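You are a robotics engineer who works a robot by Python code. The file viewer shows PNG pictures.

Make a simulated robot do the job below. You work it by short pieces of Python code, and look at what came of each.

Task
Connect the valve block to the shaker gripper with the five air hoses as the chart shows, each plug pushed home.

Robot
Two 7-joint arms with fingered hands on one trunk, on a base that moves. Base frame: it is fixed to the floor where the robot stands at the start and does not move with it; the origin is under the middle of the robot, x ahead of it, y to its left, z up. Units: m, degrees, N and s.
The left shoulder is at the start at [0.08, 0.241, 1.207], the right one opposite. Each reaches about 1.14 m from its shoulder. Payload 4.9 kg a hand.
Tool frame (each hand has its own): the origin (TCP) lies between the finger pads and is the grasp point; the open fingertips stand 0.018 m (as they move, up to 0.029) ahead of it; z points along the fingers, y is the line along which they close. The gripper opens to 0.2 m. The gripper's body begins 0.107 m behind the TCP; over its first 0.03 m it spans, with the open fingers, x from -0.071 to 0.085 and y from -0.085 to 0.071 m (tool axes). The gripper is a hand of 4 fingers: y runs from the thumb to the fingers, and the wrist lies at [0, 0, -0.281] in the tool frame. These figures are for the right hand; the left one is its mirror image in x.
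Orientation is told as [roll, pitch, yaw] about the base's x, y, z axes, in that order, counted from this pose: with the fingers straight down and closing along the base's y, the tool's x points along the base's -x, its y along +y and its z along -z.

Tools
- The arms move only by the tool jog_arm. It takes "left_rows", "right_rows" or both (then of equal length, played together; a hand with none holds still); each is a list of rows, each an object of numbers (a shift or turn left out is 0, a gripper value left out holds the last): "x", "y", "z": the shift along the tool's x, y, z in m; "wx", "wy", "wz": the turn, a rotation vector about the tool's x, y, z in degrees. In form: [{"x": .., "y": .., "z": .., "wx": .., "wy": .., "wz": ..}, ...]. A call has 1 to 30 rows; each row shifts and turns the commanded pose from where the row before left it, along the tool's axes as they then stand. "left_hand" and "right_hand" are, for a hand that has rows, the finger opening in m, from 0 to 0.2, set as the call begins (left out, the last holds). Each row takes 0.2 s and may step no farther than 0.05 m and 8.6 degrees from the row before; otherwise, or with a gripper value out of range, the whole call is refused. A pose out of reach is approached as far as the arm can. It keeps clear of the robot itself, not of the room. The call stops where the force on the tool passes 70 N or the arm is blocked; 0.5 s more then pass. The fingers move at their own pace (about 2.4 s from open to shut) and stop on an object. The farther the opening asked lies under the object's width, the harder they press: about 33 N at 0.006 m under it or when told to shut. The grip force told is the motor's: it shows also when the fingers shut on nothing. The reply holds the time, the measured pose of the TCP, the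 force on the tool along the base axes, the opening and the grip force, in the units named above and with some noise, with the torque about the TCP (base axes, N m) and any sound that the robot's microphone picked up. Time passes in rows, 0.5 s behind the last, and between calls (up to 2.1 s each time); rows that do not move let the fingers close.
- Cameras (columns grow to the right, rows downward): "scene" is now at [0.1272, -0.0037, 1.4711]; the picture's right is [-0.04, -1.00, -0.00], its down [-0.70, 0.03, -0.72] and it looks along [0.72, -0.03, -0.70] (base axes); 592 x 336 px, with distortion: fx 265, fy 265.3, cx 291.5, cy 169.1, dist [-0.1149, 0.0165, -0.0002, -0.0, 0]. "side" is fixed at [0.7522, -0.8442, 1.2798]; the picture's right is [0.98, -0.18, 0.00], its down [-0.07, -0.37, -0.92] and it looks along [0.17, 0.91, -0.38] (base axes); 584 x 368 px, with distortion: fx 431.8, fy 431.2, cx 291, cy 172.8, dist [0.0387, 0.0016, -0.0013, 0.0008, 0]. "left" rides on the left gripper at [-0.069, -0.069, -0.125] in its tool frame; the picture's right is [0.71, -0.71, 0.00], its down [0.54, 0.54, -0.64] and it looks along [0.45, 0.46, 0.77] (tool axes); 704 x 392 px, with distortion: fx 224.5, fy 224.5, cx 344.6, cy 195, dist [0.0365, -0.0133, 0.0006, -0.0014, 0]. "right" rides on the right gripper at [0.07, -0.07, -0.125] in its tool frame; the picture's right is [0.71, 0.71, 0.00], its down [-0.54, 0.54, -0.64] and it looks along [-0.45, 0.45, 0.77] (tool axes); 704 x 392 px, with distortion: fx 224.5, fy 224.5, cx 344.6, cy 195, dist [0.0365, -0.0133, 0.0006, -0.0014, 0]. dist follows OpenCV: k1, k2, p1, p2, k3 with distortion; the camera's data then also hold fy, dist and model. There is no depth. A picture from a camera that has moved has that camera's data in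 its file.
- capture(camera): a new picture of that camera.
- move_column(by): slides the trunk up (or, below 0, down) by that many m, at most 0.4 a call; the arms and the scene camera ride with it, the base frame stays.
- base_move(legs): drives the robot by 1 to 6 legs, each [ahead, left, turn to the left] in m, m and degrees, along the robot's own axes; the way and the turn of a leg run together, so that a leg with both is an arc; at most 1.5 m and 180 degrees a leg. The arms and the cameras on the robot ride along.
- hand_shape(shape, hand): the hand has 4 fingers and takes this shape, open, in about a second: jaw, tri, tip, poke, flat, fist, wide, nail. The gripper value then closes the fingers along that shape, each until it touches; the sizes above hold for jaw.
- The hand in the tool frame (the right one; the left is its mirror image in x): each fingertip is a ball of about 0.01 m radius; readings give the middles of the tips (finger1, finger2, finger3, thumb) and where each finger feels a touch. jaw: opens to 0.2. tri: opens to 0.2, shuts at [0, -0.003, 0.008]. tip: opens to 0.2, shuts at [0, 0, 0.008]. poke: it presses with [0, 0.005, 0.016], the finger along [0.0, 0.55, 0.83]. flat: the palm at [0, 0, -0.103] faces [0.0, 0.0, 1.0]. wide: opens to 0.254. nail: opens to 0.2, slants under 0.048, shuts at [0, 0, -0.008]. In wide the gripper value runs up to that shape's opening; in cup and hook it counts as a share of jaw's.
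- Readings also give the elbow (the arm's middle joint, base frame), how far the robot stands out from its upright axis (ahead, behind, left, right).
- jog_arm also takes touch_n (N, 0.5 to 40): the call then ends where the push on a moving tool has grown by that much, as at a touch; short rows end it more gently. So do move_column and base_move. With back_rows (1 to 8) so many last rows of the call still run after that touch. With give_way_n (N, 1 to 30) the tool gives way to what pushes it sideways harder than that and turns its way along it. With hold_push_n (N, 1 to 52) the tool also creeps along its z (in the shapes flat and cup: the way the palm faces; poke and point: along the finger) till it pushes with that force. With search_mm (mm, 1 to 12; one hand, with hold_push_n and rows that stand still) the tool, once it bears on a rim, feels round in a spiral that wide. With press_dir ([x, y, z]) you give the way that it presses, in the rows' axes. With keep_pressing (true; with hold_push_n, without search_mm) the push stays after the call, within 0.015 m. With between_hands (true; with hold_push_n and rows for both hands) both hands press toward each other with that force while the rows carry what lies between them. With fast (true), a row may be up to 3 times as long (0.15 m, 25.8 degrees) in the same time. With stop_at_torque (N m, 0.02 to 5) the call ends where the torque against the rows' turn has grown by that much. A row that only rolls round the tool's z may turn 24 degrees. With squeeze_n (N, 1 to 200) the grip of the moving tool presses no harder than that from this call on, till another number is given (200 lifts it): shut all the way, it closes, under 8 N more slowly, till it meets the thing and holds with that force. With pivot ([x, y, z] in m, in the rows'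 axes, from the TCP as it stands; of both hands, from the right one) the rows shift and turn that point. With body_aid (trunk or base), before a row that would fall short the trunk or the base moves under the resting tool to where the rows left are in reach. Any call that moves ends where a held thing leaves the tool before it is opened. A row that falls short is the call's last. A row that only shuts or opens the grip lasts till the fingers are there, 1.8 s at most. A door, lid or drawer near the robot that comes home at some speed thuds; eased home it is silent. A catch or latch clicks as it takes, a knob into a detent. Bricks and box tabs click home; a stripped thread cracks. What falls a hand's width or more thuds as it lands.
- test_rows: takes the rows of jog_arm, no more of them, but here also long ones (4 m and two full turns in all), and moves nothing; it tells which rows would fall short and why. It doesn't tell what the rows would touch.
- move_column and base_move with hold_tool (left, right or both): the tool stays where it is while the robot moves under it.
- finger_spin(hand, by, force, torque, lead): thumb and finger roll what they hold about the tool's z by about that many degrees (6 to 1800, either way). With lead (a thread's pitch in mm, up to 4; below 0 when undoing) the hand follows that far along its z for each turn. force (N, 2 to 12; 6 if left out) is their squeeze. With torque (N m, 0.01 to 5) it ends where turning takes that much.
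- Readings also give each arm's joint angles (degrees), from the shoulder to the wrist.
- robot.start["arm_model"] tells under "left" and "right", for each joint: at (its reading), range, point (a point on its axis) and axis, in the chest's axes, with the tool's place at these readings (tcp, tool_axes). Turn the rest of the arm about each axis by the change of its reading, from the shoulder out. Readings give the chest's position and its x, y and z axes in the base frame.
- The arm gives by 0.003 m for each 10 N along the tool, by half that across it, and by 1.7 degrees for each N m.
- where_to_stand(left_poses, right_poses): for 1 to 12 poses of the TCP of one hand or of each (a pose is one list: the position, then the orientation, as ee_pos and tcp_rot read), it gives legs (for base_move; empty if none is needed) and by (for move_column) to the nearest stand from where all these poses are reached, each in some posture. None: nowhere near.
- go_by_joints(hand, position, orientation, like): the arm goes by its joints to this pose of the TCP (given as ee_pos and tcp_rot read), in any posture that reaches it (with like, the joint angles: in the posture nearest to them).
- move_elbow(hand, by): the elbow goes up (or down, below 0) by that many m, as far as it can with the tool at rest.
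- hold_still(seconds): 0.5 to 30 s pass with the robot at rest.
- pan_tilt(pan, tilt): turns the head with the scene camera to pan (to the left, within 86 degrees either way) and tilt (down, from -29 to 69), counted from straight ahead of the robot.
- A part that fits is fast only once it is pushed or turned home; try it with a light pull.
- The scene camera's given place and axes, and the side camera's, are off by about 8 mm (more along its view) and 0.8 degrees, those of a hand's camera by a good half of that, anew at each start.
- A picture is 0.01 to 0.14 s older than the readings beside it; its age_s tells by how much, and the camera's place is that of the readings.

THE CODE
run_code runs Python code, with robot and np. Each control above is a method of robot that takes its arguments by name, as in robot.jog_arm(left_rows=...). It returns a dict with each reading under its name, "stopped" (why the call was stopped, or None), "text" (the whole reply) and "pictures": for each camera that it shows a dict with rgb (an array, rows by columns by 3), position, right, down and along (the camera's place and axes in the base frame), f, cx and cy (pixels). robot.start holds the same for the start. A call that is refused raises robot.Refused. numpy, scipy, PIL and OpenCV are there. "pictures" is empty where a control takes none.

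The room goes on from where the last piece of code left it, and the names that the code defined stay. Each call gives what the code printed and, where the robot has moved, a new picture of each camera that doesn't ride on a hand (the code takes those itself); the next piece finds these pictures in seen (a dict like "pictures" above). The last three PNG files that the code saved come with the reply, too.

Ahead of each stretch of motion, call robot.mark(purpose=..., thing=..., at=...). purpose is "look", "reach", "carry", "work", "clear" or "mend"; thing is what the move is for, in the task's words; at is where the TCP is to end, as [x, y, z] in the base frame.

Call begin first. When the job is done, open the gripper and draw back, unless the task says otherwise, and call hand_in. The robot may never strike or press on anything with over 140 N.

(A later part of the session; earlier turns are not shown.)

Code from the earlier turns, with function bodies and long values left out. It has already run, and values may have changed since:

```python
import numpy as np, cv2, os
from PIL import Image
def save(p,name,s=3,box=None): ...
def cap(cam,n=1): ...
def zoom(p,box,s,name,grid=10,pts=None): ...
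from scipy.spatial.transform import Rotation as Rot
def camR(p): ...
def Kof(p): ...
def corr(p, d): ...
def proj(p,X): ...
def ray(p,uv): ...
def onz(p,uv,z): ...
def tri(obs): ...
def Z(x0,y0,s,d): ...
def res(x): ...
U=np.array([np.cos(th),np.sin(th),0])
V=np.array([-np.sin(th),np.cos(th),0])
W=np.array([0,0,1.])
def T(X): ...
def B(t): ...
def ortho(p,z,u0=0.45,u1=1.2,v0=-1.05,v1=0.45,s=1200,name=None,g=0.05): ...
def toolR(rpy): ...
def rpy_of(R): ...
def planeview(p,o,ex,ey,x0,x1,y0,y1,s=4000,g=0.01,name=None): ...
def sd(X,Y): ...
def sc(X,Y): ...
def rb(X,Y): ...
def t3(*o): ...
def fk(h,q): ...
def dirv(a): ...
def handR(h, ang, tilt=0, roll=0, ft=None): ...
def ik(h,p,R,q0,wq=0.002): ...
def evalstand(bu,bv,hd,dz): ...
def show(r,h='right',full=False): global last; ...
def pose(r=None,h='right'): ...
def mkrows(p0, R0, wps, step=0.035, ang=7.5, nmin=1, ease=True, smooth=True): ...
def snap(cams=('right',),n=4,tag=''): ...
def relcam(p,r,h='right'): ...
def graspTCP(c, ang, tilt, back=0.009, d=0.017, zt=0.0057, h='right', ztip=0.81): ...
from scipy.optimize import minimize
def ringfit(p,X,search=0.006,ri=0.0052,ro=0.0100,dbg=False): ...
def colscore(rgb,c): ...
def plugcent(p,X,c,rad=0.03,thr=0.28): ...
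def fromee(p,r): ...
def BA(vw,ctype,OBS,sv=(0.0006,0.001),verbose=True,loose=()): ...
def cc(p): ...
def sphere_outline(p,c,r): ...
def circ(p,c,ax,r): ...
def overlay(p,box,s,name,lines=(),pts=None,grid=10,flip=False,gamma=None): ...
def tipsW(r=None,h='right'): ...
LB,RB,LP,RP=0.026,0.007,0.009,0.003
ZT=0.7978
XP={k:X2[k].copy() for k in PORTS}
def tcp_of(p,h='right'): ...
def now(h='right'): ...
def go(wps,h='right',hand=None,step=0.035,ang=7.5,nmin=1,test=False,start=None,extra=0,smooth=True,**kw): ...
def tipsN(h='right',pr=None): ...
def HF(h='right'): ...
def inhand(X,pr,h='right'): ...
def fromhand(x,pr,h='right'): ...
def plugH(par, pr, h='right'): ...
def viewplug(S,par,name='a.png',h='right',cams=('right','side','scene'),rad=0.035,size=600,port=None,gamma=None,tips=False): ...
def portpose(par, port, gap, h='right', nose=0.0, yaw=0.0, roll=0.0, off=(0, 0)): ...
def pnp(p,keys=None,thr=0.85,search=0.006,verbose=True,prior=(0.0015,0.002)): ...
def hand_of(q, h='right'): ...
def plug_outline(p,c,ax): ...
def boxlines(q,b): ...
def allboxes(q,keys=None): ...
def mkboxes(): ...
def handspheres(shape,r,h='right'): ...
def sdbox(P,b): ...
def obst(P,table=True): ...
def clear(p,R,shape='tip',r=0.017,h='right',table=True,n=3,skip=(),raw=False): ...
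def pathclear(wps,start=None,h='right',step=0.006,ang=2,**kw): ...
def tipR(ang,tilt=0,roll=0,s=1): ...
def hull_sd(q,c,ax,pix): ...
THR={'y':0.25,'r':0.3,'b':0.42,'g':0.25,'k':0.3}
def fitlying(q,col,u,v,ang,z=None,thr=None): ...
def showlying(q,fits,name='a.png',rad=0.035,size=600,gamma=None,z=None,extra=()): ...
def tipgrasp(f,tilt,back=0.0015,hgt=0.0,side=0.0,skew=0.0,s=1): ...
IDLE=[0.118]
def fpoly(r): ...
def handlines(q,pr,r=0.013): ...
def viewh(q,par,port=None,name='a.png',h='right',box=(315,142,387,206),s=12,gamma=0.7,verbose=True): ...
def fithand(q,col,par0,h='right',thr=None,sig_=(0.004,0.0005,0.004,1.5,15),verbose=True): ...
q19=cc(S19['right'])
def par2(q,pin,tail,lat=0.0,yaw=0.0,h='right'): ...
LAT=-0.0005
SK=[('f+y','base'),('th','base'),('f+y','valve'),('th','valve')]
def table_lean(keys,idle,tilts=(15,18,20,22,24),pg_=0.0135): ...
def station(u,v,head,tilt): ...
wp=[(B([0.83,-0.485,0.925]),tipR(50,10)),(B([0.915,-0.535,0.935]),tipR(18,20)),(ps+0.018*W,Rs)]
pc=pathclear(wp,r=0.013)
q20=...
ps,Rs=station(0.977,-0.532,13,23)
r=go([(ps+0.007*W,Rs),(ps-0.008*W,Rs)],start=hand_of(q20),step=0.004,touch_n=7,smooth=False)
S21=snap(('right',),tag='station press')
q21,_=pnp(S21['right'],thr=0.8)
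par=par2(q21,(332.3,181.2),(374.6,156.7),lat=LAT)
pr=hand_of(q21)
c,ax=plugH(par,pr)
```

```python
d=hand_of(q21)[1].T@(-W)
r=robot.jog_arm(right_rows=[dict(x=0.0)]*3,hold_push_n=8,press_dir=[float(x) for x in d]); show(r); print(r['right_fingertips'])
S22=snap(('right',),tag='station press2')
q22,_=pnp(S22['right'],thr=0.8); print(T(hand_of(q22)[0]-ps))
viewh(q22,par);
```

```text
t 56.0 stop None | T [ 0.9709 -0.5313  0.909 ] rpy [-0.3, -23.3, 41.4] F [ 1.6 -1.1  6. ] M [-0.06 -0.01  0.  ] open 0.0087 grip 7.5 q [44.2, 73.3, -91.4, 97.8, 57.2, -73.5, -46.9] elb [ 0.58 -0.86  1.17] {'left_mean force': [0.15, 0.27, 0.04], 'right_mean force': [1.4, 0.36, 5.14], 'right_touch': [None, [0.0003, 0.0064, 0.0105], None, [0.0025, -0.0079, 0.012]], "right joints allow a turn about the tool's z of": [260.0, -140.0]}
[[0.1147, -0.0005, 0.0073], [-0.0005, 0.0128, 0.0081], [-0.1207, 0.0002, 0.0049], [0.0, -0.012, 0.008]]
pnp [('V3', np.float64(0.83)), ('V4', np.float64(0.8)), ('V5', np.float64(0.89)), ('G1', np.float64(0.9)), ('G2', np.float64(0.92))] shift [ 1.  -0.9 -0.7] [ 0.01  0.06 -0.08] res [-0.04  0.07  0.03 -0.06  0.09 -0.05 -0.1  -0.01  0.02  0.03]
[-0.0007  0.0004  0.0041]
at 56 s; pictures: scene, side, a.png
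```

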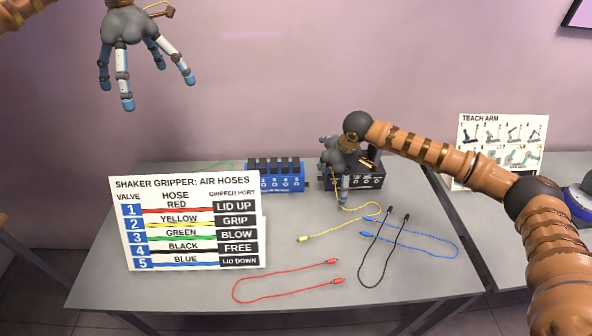

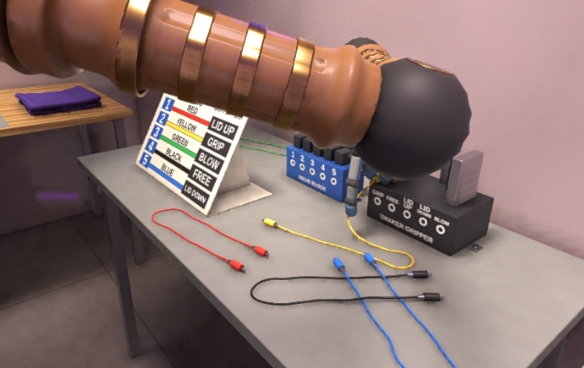

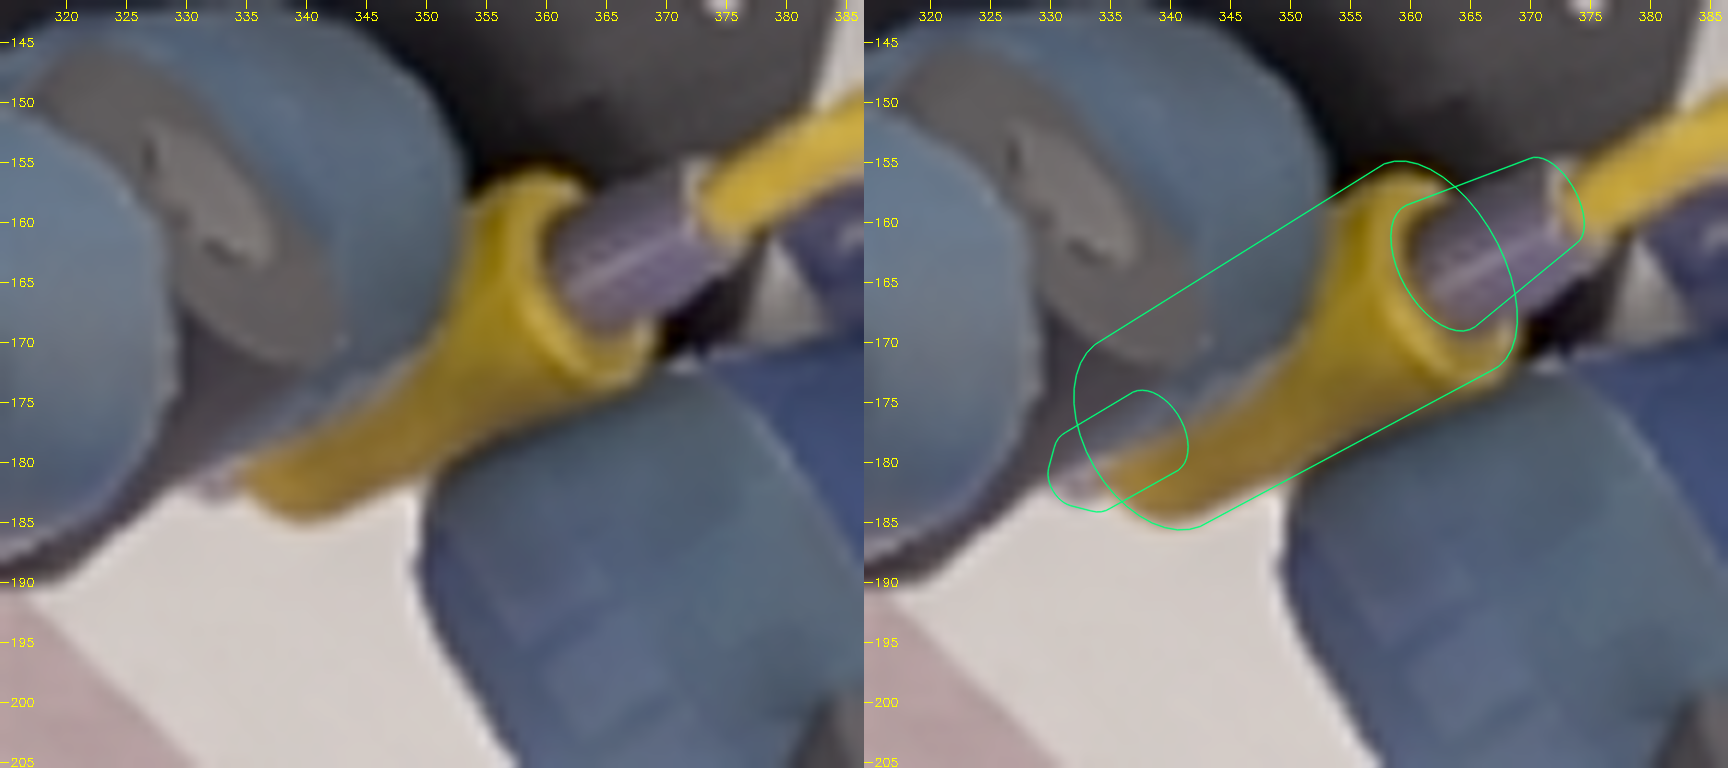

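```python
def polysd(P,pix):
    h=cv2.convexHull(np.asarray(P,np.float32))[:,0].astype(float)
    e=np.roll(h,-1,0)-h; L=np.linalg.norm(e,axis=1); ok=L>1e-4; e=e[ok]/L[ok,None]; h=h[ok]
    n=np.c_[e[:,1],-e[:,0]]; n*=np.sign(((h-h.mean(0))*n).sum(1))[:,None]
    return (pix@n.T-(h*n).sum(1)).max(1)
THUMB=np.array([(354.3,138),(354.3,165),(351,174),(344,178.7),(334.5,182),(325,187),(315,191),(315,138)],float)
FING2=np.array([(349,188),(350.5,180),(356,175.5),(366,170.5),(374,170.5),(392,190),(392,210),(356,210)],float)
def fithand(q,col,par0,h='right',thr=None,lat=None,sy=1.0,verbose=True,geo=False):
    lat=LAT if lat is None else lat
    pr=hand_of(q,h); xs,ys=np.meshgrid(np.arange(322,382),np.arange(145,200)); pix=np.c_[xs.ravel(),ys.ravel()].astype(float)
    rgb=q['rgb'][ys,xs].reshape(-1,3).astype(float)
    s_=np.clip((colscore(q['rgb'],col)[ys,xs].ravel()-(thr or THR[col]))/0.15,-1,1)
    fing=(((rgb[:,2]-rgb[:,0])/(rgb[:,2]+20)>0.15)&(s_<0)) if not geo else (polysd(FING2,pix)<0)
    s_[(fing|(polysd(THUMB,pix)<0))&((s_<0)|geo)]=0
    par0=np.array(par0,float); sc_=np.array([0.001,0.001,0.001,2,2])
    def f(x,w):
        par=par0+x*sc_; c,ax=plugH(par,pr,h); d=hull_sd(q,c,ax,pix)
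        dt=polysd(np.vstack([circ(q,c-ax*LB/2,ax,0.0046),circ(q,c-ax*(LB/2+0.010),ax,0.0033)]),pix)
        m=1/(1+np.exp(np.clip(d/w,-30,30)))*(1-1/(1+np.exp(np.clip(dt/w,-30,30))))
        return -(s_*m).sum()+1.0*(((par[1]-lat-par[0]*np.sin(np.radians(par[3])))/0.0002)**2+(par[3]/sy)**2)
    x=np.zeros(5)
    for w in (0.6,0.3,0.3): x=minimize(f,x,args=(w,),method='Nelder-Mead',options=dict(initial_simplex=x+np.r_[np.zeros((1,5)),np.eye(5)*2*w],xatol=0.02,fatol=0.02)).x
    par=par0+x*sc_
    if verbose: print('par',np.round(par[:3]*1000,1),np.round(par[3:],1))
    return par
for q_,p0 in [(q19,[0.013,LAT,-0.015,0,-4]),(q20,[0.013,LAT,-0.015,0,-4]),(q21,[0.013,LAT,-0.02,0,-17]),(q22,[0.013,LAT,-0.02,0,-20])]: pf=fithand(q_,'y',p0)
pm=par2(q22,(332.6,179.8),(374.4,158.6),lat=LAT)
Image.fromarray(np.vstack([viewh(q22,pf,name=None),viewh(q22,pm,name=None)])).save('a.png')
for p_ in (pf,pm):
    c,ax=plugH(p_,hand_of(q22)); print(T(c),T(ax))
```

```text
par [ 12.8  -0.7 -14.9] [-0.8 -2.1]
par [ 12.9  -0.8 -15.8] [-1.  -0.5]
par [ 12.6  -0.8 -19. ] [ -1.4 -13.2]
par [ 12.2  -0.8 -20. ] [ -1.5 -17.8]
len 46.1 par [ 13.3  -0.5 -21.6] [  0.  -21.7]
[ 0.9776 -0.5319  0.8943] [0.9751 0.2001 0.0953]
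[ 0.9791 -0.5315  0.8942] [0.9741 0.2245 0.0274]
at 56 s; pictures: a.png
```

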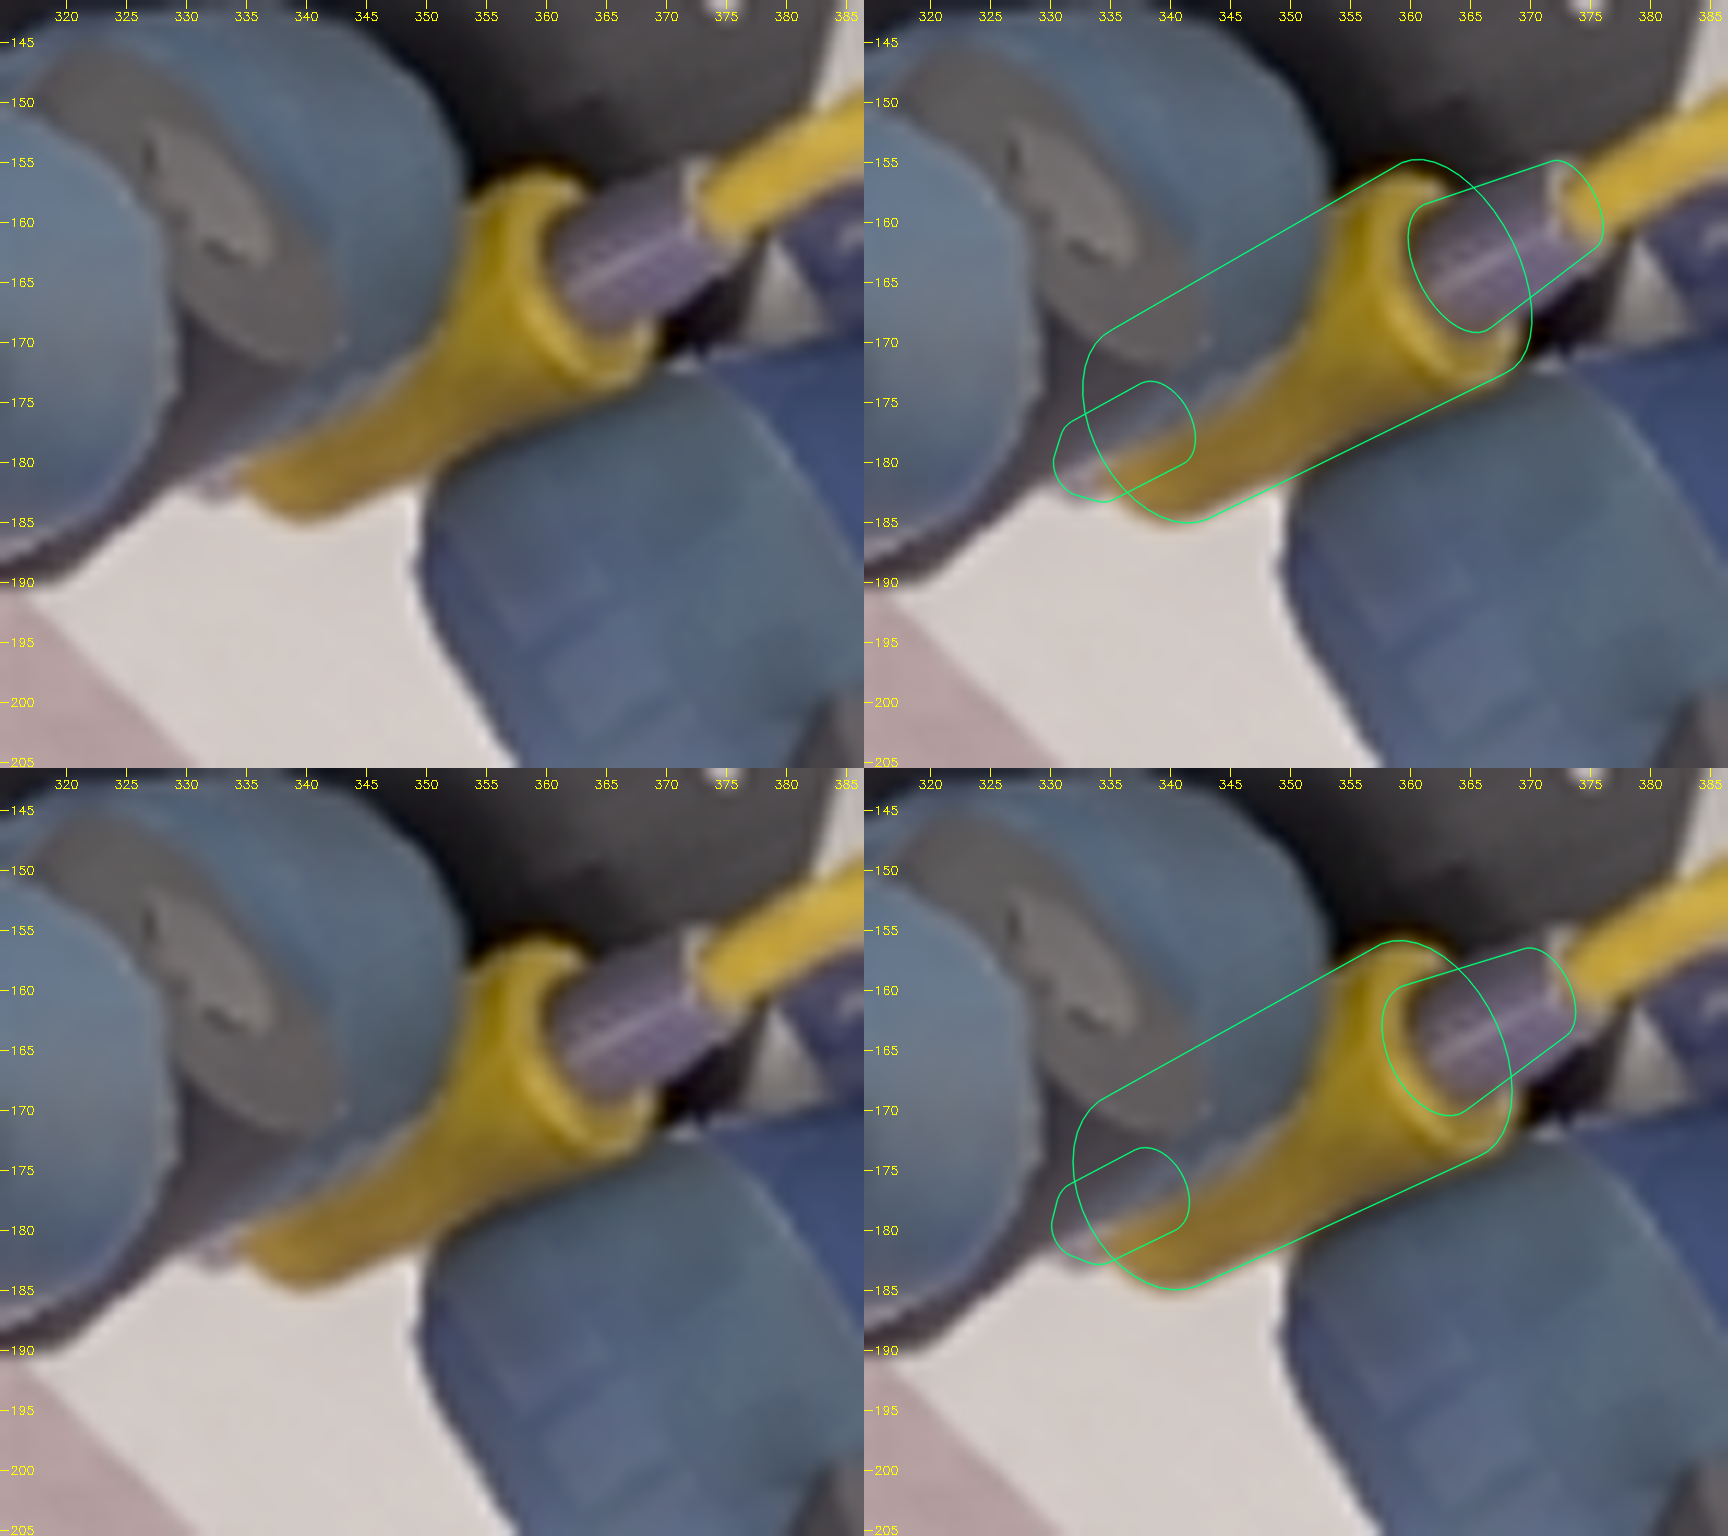

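```python
par=np.array([0.0128,-0.0007,-0.0207,-0.5,-20])
KW=dict(roll=-16,nose=2.5,yaw=2.5)
pp,Rp=portpose(par,XP['G1'],0.007,**KW); print(T(pp),clear(pp,Rp,r=0.013,skip=SK))
ph,Rh=portpose(par,XP['G1'],-0.009,**KW); print(clear(ph,Rh,r=0.013,n=5))
pr=hand_of(q22)
wp=[(pr[0]+0.006*W-0.008*U,pr[1]),(B([0.928,-0.535,0.905]),tipR(6,22.5,-10)),(pp,Rp)]
pc=pathclear(wp,start=pr,r=0.013); print(pc)
robot.mark(purpose='carry',thing='yellow air hose plug to GRIP port',at=list(pp))
if pc[0][0]>-1:
    r=go(wp,start=pr,step=0.012,extra=1); print(r['right_fingertips'])
    S23=snap(('right','side'),tag='G1 pre2')
    q23,_=pnp(S23['right'],thr=0.8)
    viewh(q23,par,XP['G1'],box=(305,142,387,212),s=11); save(q23,'b.png',2)
```

```text
[ 0.9274 -0.5442  0.8599] [(2.5, 'jawL', 'f-xtip'), (2.9, 'base', 'f-xtip'), (6.0, 'table', 'f+xtip')]
[(2.5, 'jawL', 'f-xtip'), (2.9, 'base', 'f-xtip'), (6.0, 'table', 'f+xtip'), (24.2, 'padL', 'f-xtip'), (45.8, 'valve', 'f+y0')]
[(2.5, 'jawL', 'f-xtip', 1.0), (2.9, 'base', 'f-xtip', 1.0), (6.0, 'table', 'f+xtip', 1.0), (20.4, 'padL', 'th2', 0.06)]
t 58.2 stop None | T [ 0.927  -0.5417  0.8586] rpy [-16.6, -20.5, 37.5] F [ 0.  -0.1  5.3] M [ 0.    0.13 -0.01] open 0.0088 grip 6.8 q [38.5, 73.1, -99.6, 100.5, 45.3, -87.2, -29.5] elb [ 0.6  -0.83  1.17] {'right_touch': [None, [0.0001, 0.0057, 0.0105], [-0.1193, 0.0018, 0.0121], [-0.0003, -0.0059, 0.0105]], "right joints allow a turn about the tool's z of": [250.0, -170.0]}
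 settled [ 0.9282 -0.5419  0.8596] err [ 0.8  2.3 -0.3] [ 0.43  0.36 -0.14]
[[0.1147, -0.0005, 0.0073], [-0.0005, 0.0128, 0.0081], [-0.122, -0.0004, 0.0036], [0.0, -0.012, 0.008]]
pnp [('G3', np.float64(0.85)), ('G4', np.float64(0.83))] shift [-1.4  0.2 -1.5] [ 0.02  0.03 -0.  ] res [ 0.05 -0.03 -0.03  0.02]
tip-port (u,v,z) mm [-7.6  2.5 -2.1] axis yaw 3.0 pitch 1.3
at 59 s; pictures: scene, side, a.png, b.png
```

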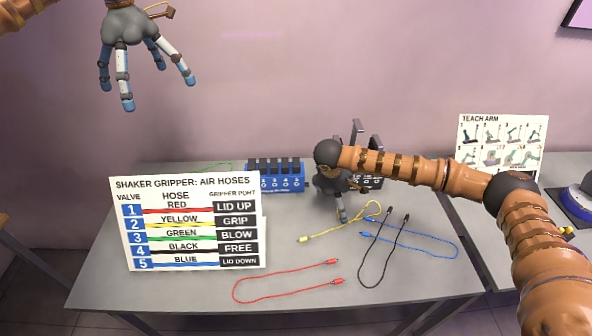

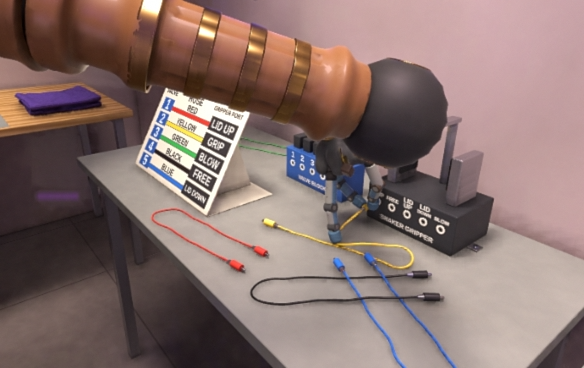

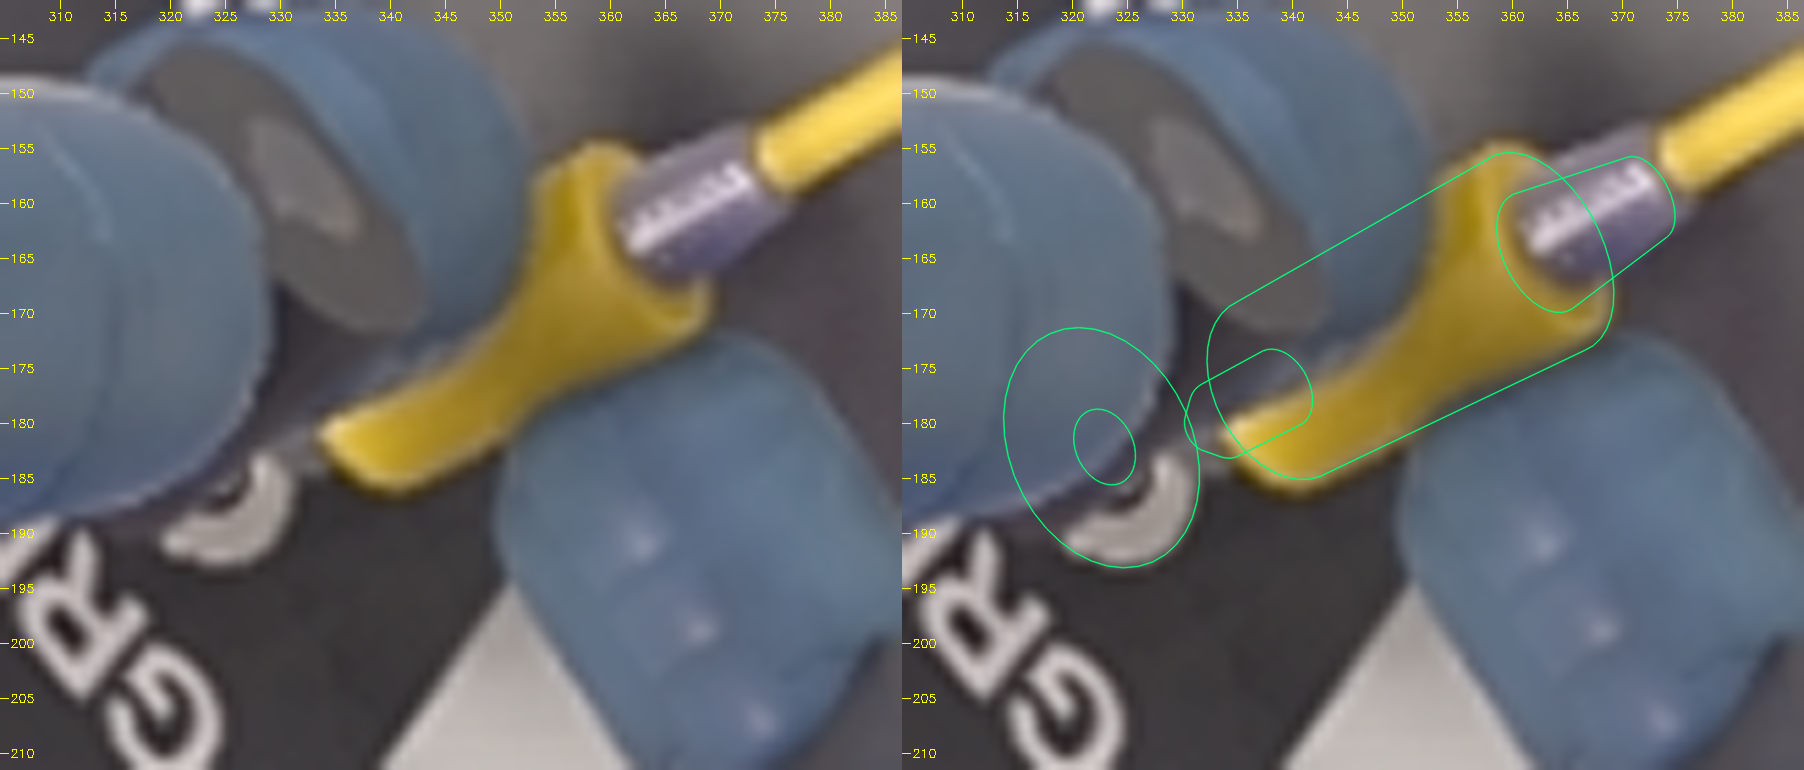

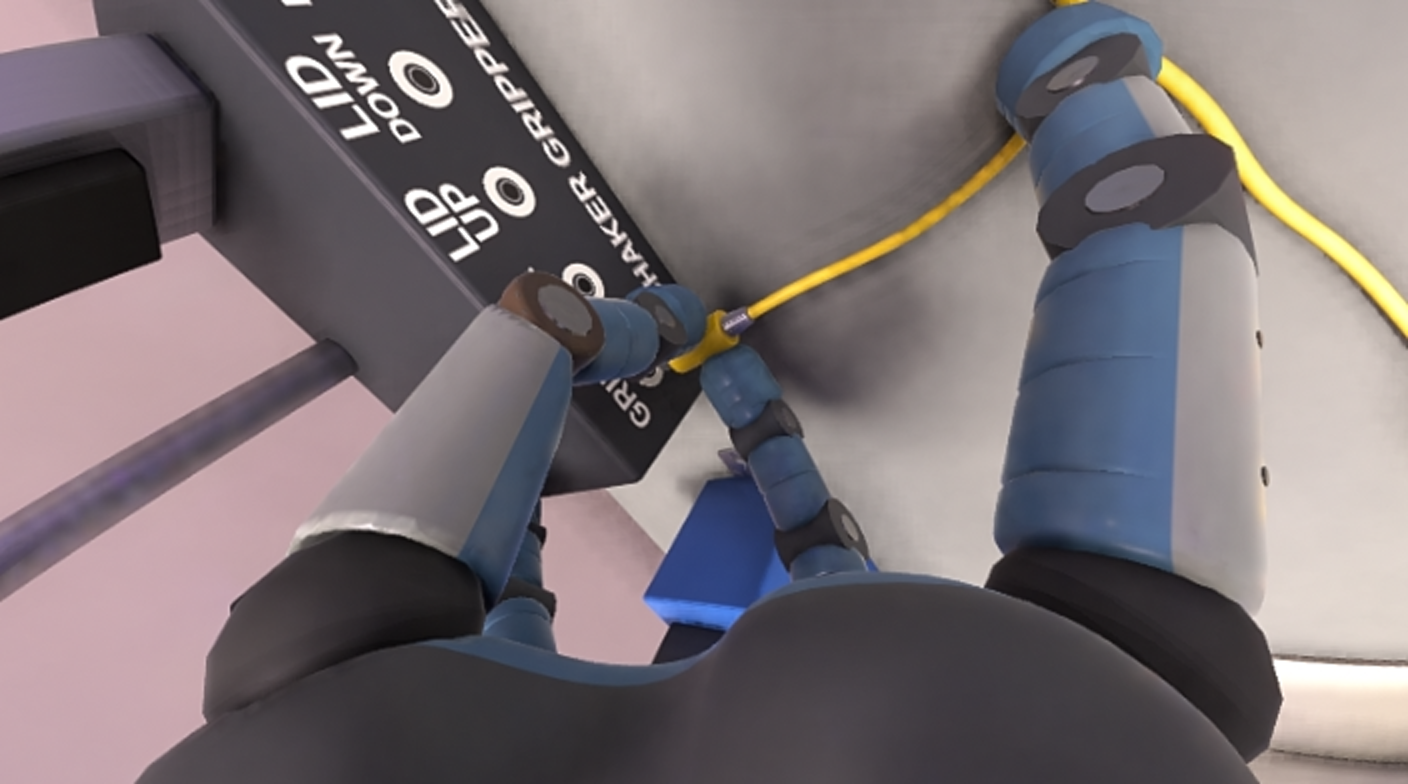

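```python
pf=fithand(q23,'y',[0.013,LAT,-0.019,0,-15])
pm=par2(q23,(331.9,181.6),(374.7,156.0),lat=LAT)
Image.fromarray(np.vstack([viewh(q23,p_,XP['G1'],name=None) for p_ in (pf,pm)])).save('a.png')
```

```text
par [ 13.4  -0.9 -17.6] [-1.4 -8.1]
len 45.9 par [ 13.8  -0.5 -20.5] [  0.  -15.8]
tip-port (u,v,z) mm [-8.5  3.5  2.7] axis yaw 5.3 pitch 13.1
tip-port (u,v,z) mm [-6.9  3.2 -1.1] axis yaw 4.6 pitch 5.3
at 59 s; pictures: a.png
```

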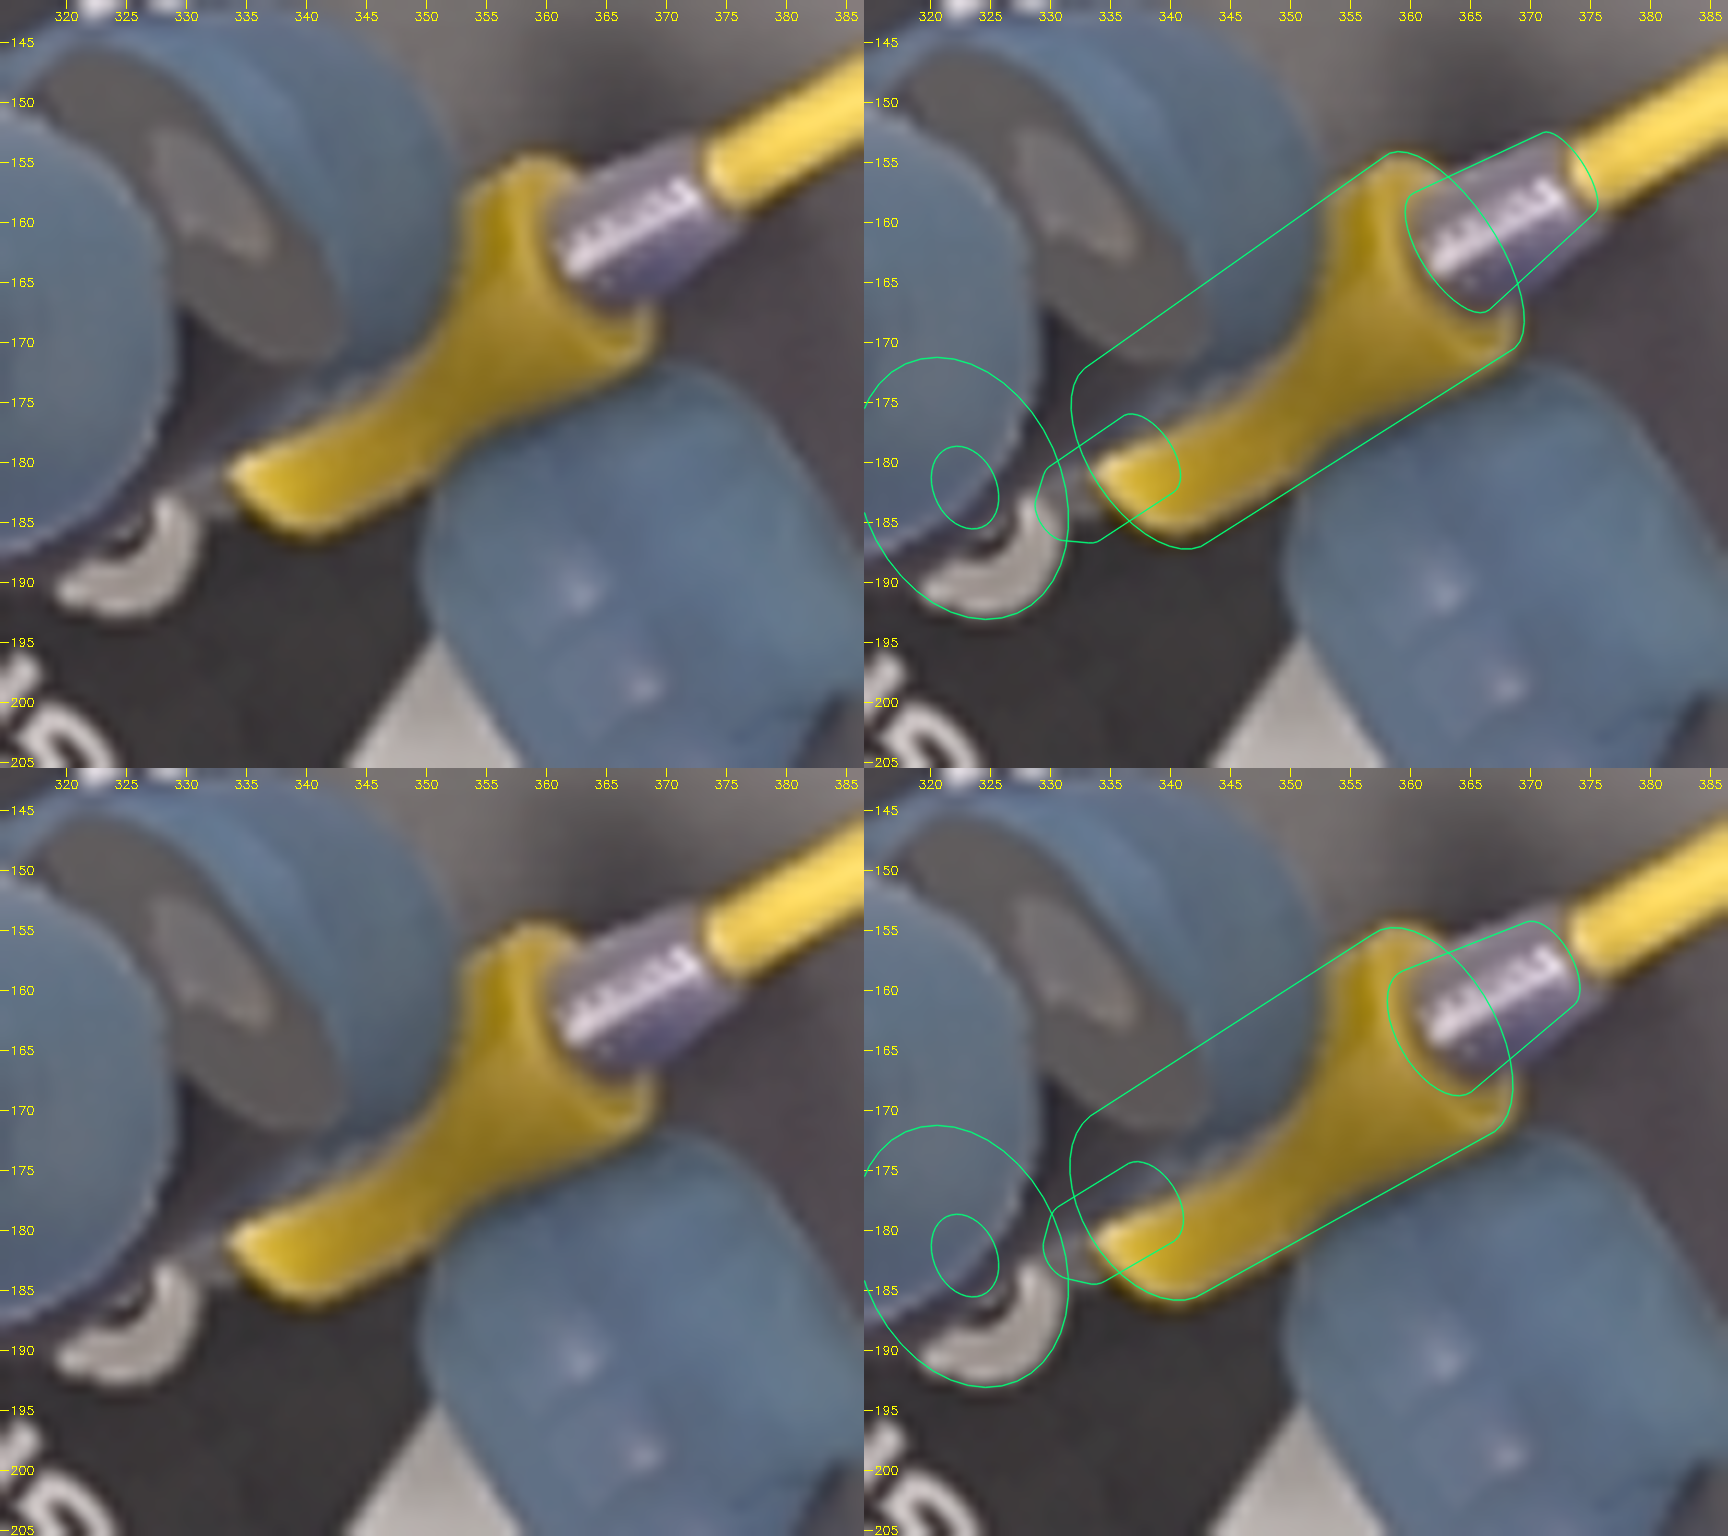

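```python
par=np.array([0.0136,-0.0009,-0.0195,-0.5,-14.5])
def adv(q,par,port,gap,dR=None,off=(0,0),mid=None):
    # waypoints that keep the hand's present orientation (or dR applied) and bring the pin's tip onto the port's axis
    pr=hand_of(q); R=pr[1] if dR is None else Rot.from_rotvec(B(dR),degrees=True).as_matrix()@pr[1]
    c,ax=plugH(par,(np.zeros(3),R)); tip=c+ax*(LB/2+LP)
    P=lambda g:port-g*U+off[0]*V+off[1]*W-tip
    return pr,[(P(g),R) for g in ([mid] if mid is not None else [])+[gap]]
pr,wp=adv(q23,par,XP['G1'],-0.004,dR=[0,-0.5,-0.5],mid=0.004)
print(T(wp[0][0]-pr[0]),clear(*wp[-1],r=0.013))
robot.mark(purpose='work',thing='yellow air hose plug into GRIP port',at=list(wp[-1][0]+0.005*U))
r=go(wp,start=pr,step=0.002,touch_n=7,smooth=False,squeeze_n=14); print(r['right_fingertips'])
S24=snap(('right','side'),tag='G1 touch2')
q24,_=pnp(S24['right'],thr=0.8)
viewh(q24,par,XP['G1'],box=(305,142,387,212),s=11);
```

```text
[ 0.0033 -0.0027 -0.0004] [(0.8, 'jawL', 'f-xtip'), (1.0, 'base', 'f-xtip'), (3.5, 'table', 'f+xtip')]
t 60.1 stop stopped in row 4 (right hand): the held thing left the tool; the commanded pose is now the measured one | T [ 0.9307 -0.5425  0.8588] rpy [-16.7, -20.3, 36.8] F [-0.2  0.1 -0.5] M [ 0.02 -0.03 -0.01] open 0.007 grip 11.4 q [38.3, 73.1, -99.3, 99.9, 45.4, -87.4, -29.4] elb [ 0.61 -0.83  1.17] {"right joints allow a turn about the tool's z of": [250.0, -160.0], 'stopped in row 4 (right hand)': 'the held thing left the tool; the commanded pose is now the measured one'}
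 settled [ 0.9285 -0.5435  0.8604] err [-9.7  0.9  2.7] [-0.23  0.57  0.05]
[[0.1263, -0.0004, 0.0012], [0.0004, 0.0074, 0.0052], [-0.1253, -0.0003, 0.0005], [-0.0002, -0.0078, 0.0059]]
pnp [('G3', np.float64(0.88)), ('G4', np.float64(0.88))] shift [ 0.6 -0.4 -2.2] [-0.    0.02  0.03] res [-0.06 -0.03  0.05  0.02]
tip-port (u,v,z) mm [-5.2  0.3  0.3] axis yaw 4.0 pitch 6.6
at 60 s; pictures: scene, side, a.png
```

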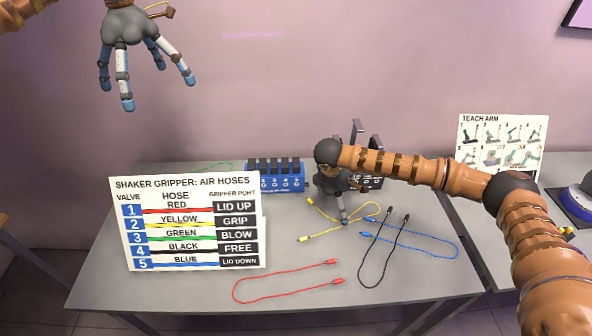

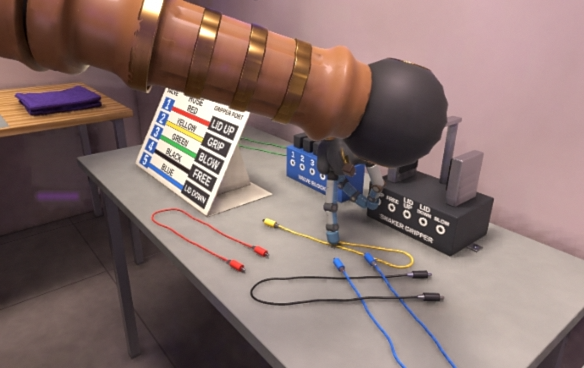

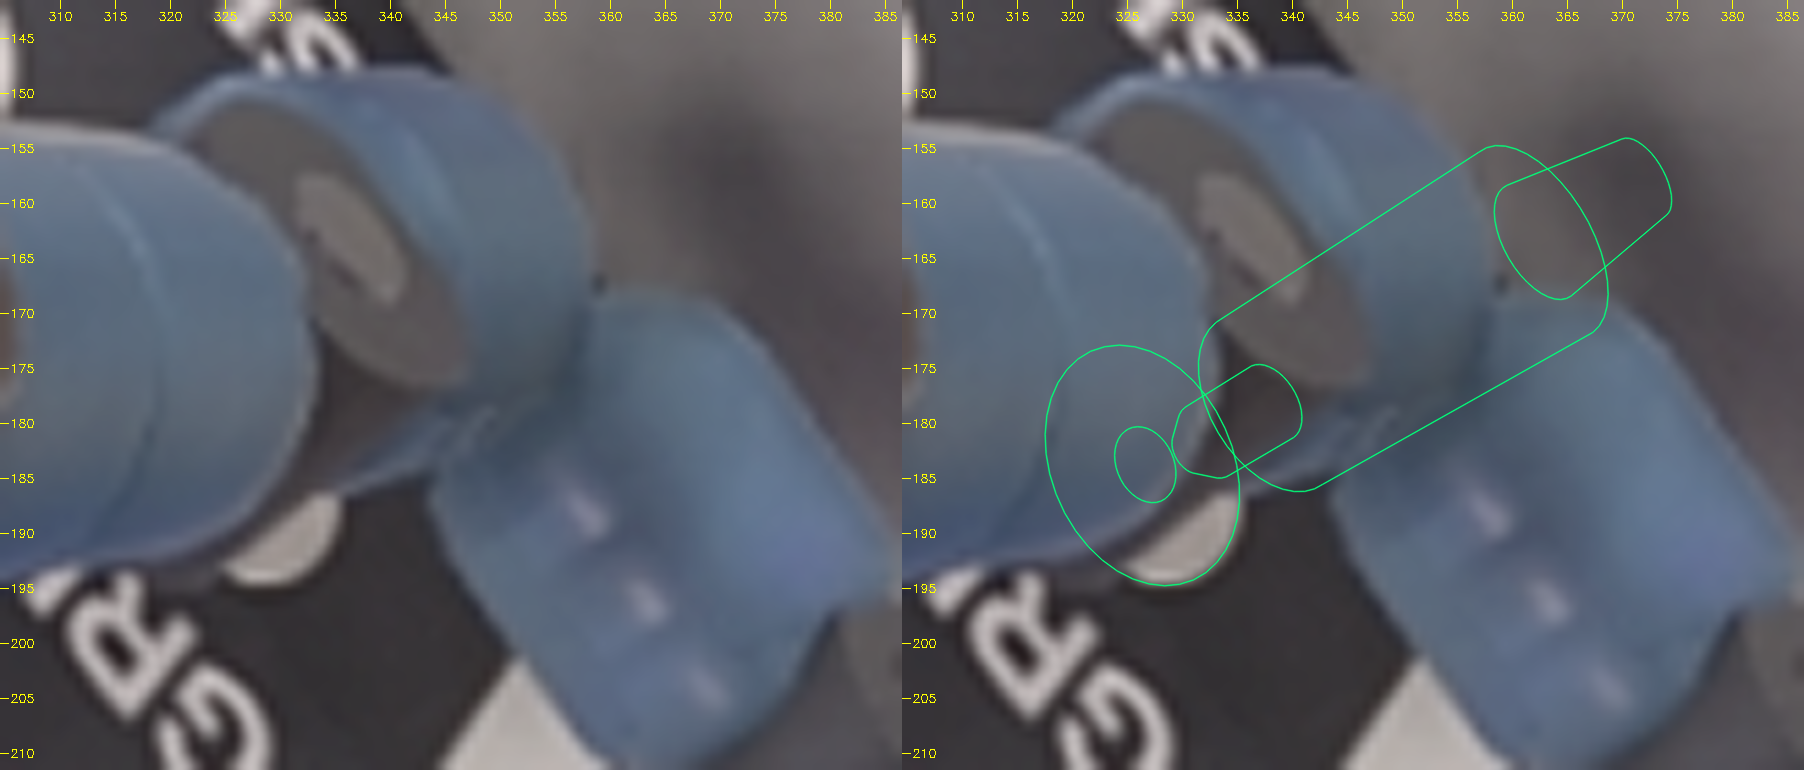

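```python
robot.mark(purpose='mend',thing='dropped yellow air hose plug',at=list(B([0.85,-0.55,0.92])))
p,R=now()
wp=[(p+B([-0.004,0.003,0.02]),R),(B([0.85,-0.55,0.925]),tipR(12,12,-3))]
pc=pathclear(wp,r=0.013); print(pc)
r=go(wp,step=0.015,extra=1); print(r['right_fingertips'])
S25=snap(('right','side','scene'),tag='after drop2')
save(S25['right'],'a.png',2)
ortho(pnp(S25['right'],thr=0.8)[0],ZT+0.007,u0=0.62,u1=1.0,v0=-0.85,v1=-0.25,s=2000,g=0.02,name='b.png');
```

```text
[(2.5, 'jawL', 'f-xtip', 0.06), (9.1, 'base', 'f-xtip', 0.06), (13.7, 'table', 'f+xtip', 0.06), (23.5, 'padL', 'f-xtip', 0.06)]
t 62.8 stop None | T [ 0.8528 -0.551   0.9225] rpy [-2.9, -12.3, 40.9] F [-0.3 -0.6 -0.3] M [ 0.    0.02 -0.06] open 0.0003 grip 13.8 q [49.6, 73.9, -92.2, 111.9, 62.7, -88.1, -40.2] elb [ 0.56 -0.9   1.18] {"right joints allow a turn about the tool's z of": [230.0, -140.0]}
 settled [ 0.8501 -0.5505  0.9241] err [ 0.1 -0.5 -0.9] [ 0.13 -0.21 -0.1 ]
[[0.1149, -0.0001, 0.007], [-0.0008, 0.0075, 0.0082], [-0.123, -0.0002, 0.0038], [0.0003, -0.0056, 0.0081]]
pnp [('V3', np.float64(0.87)), ('V4', np.float64(0.84)), ('V5', np.float64(0.88)), ('G2', np.float64(0.91)), ('G3', np.float64(0.91)), ('G4', np.float64(0.9)), ('G5', np.float64(0.89))] shift [ 0.7 -1.5 -1.1] [-0.01  0.04 -0.02] res [ 0.02 -0.02 -0.02  0.01  0.04  0.06 -0.03 -0.11 -0.02 -0.03  0.    0.01  0.01  0.05]
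at 63 s; pictures: scene, side, a.png, b.png
```

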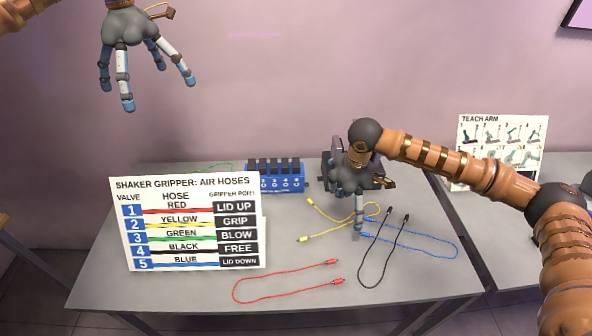

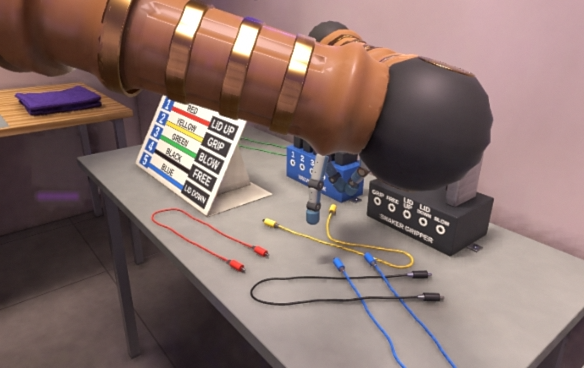

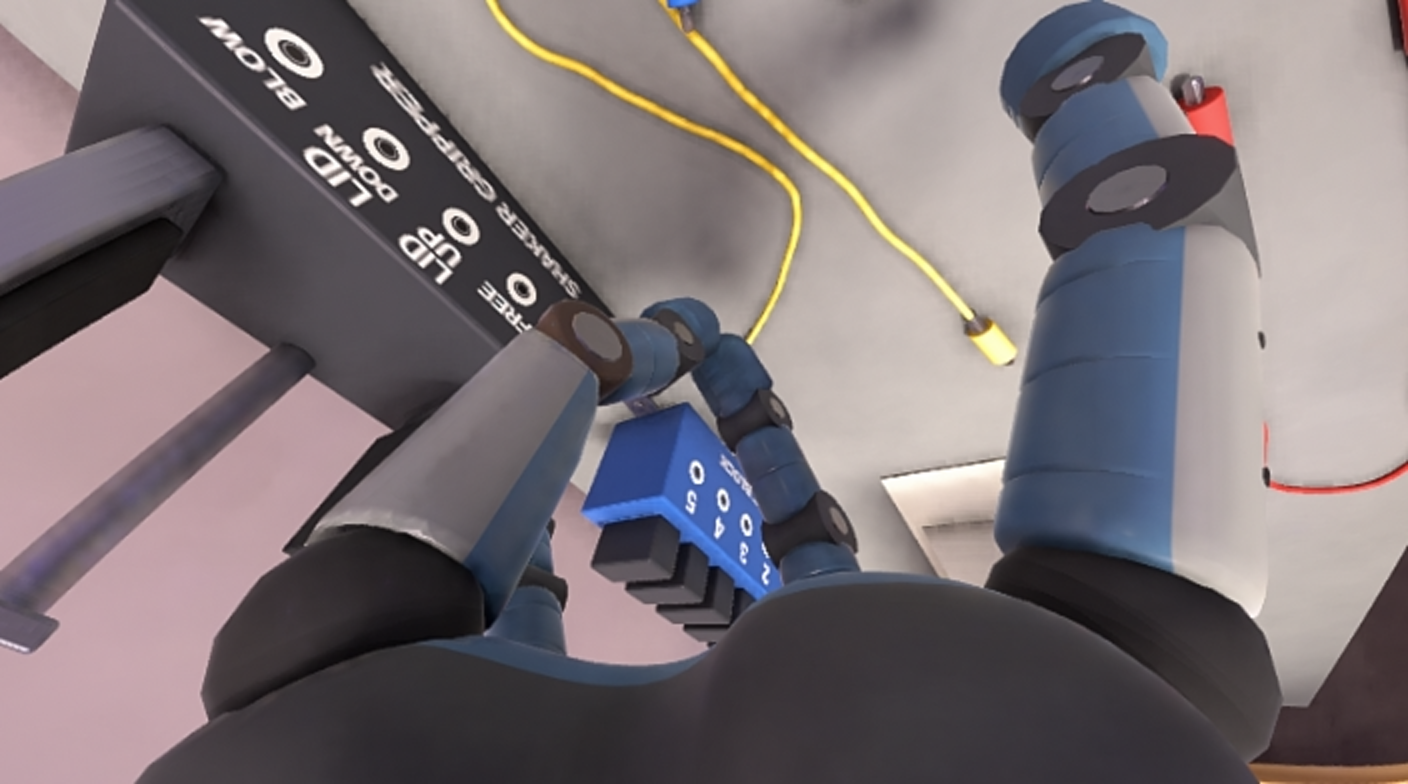

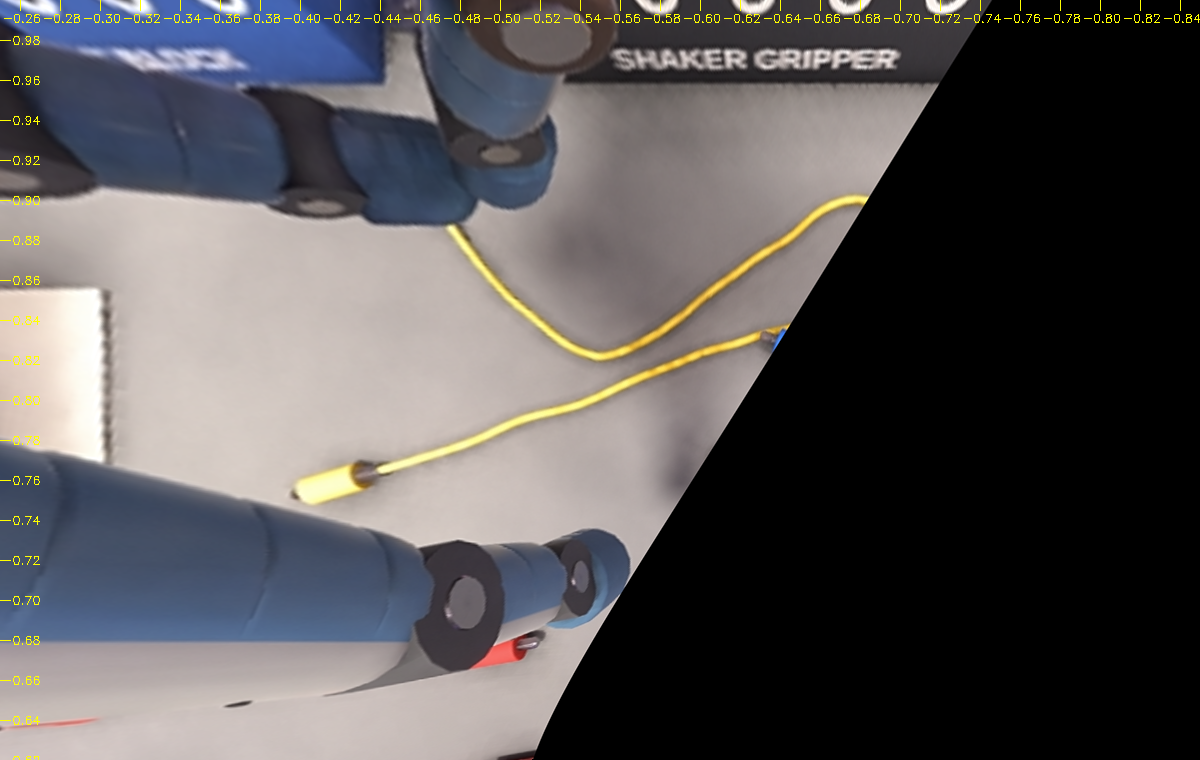

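```python
q25=pnp(S25['right'],thr=0.8,verbose=False)[0]
fB=fitlying(q25,'y',0.759,-0.414,107); print(fB)
showlying(q25,[fB],size=500)
print(T(onz(cc(S25['side']),(331.5,208),ZT+RB)))
fB=(fB[0],fB[1]-0.0007,106)
IDLE[0]=0.146
pg,Rg=tipgrasp(fB,1,back=0.0,skew=-7)
wp=[(B([0.80,-0.50,0.885]),tipR(60,4)),(B([0.765,-0.44,0.85]),tipR(93,1)),(pg+0.016*W,Rg)]
pc=pathclear(wp,r=0.024); print(pc,clear(pg,Rg,r=0.024))
```

```text
(np.float64(0.758112909373214), np.float64(-0.4164454799251465), np.float64(105.2211607834632))
[ 0.915  -0.4531  0.8048]
[(11.4, 'chart', 'f-x1', 1.0), (18.3, 'table', 'f+ytip', 1.0), (19.4, 'jawL', 'f-xtip', 0.02), (36.7, 'sol5', 'f-xtip', 0.28), (37.5, 'foot', 'f-x2', 1.0)] [(2.3, 'table', 'f+ytip'), (18.7, 'chart', 'f-x1'), (21.5, 'foot', 'f-x2')]
at 63 s; pictures: a.png
```

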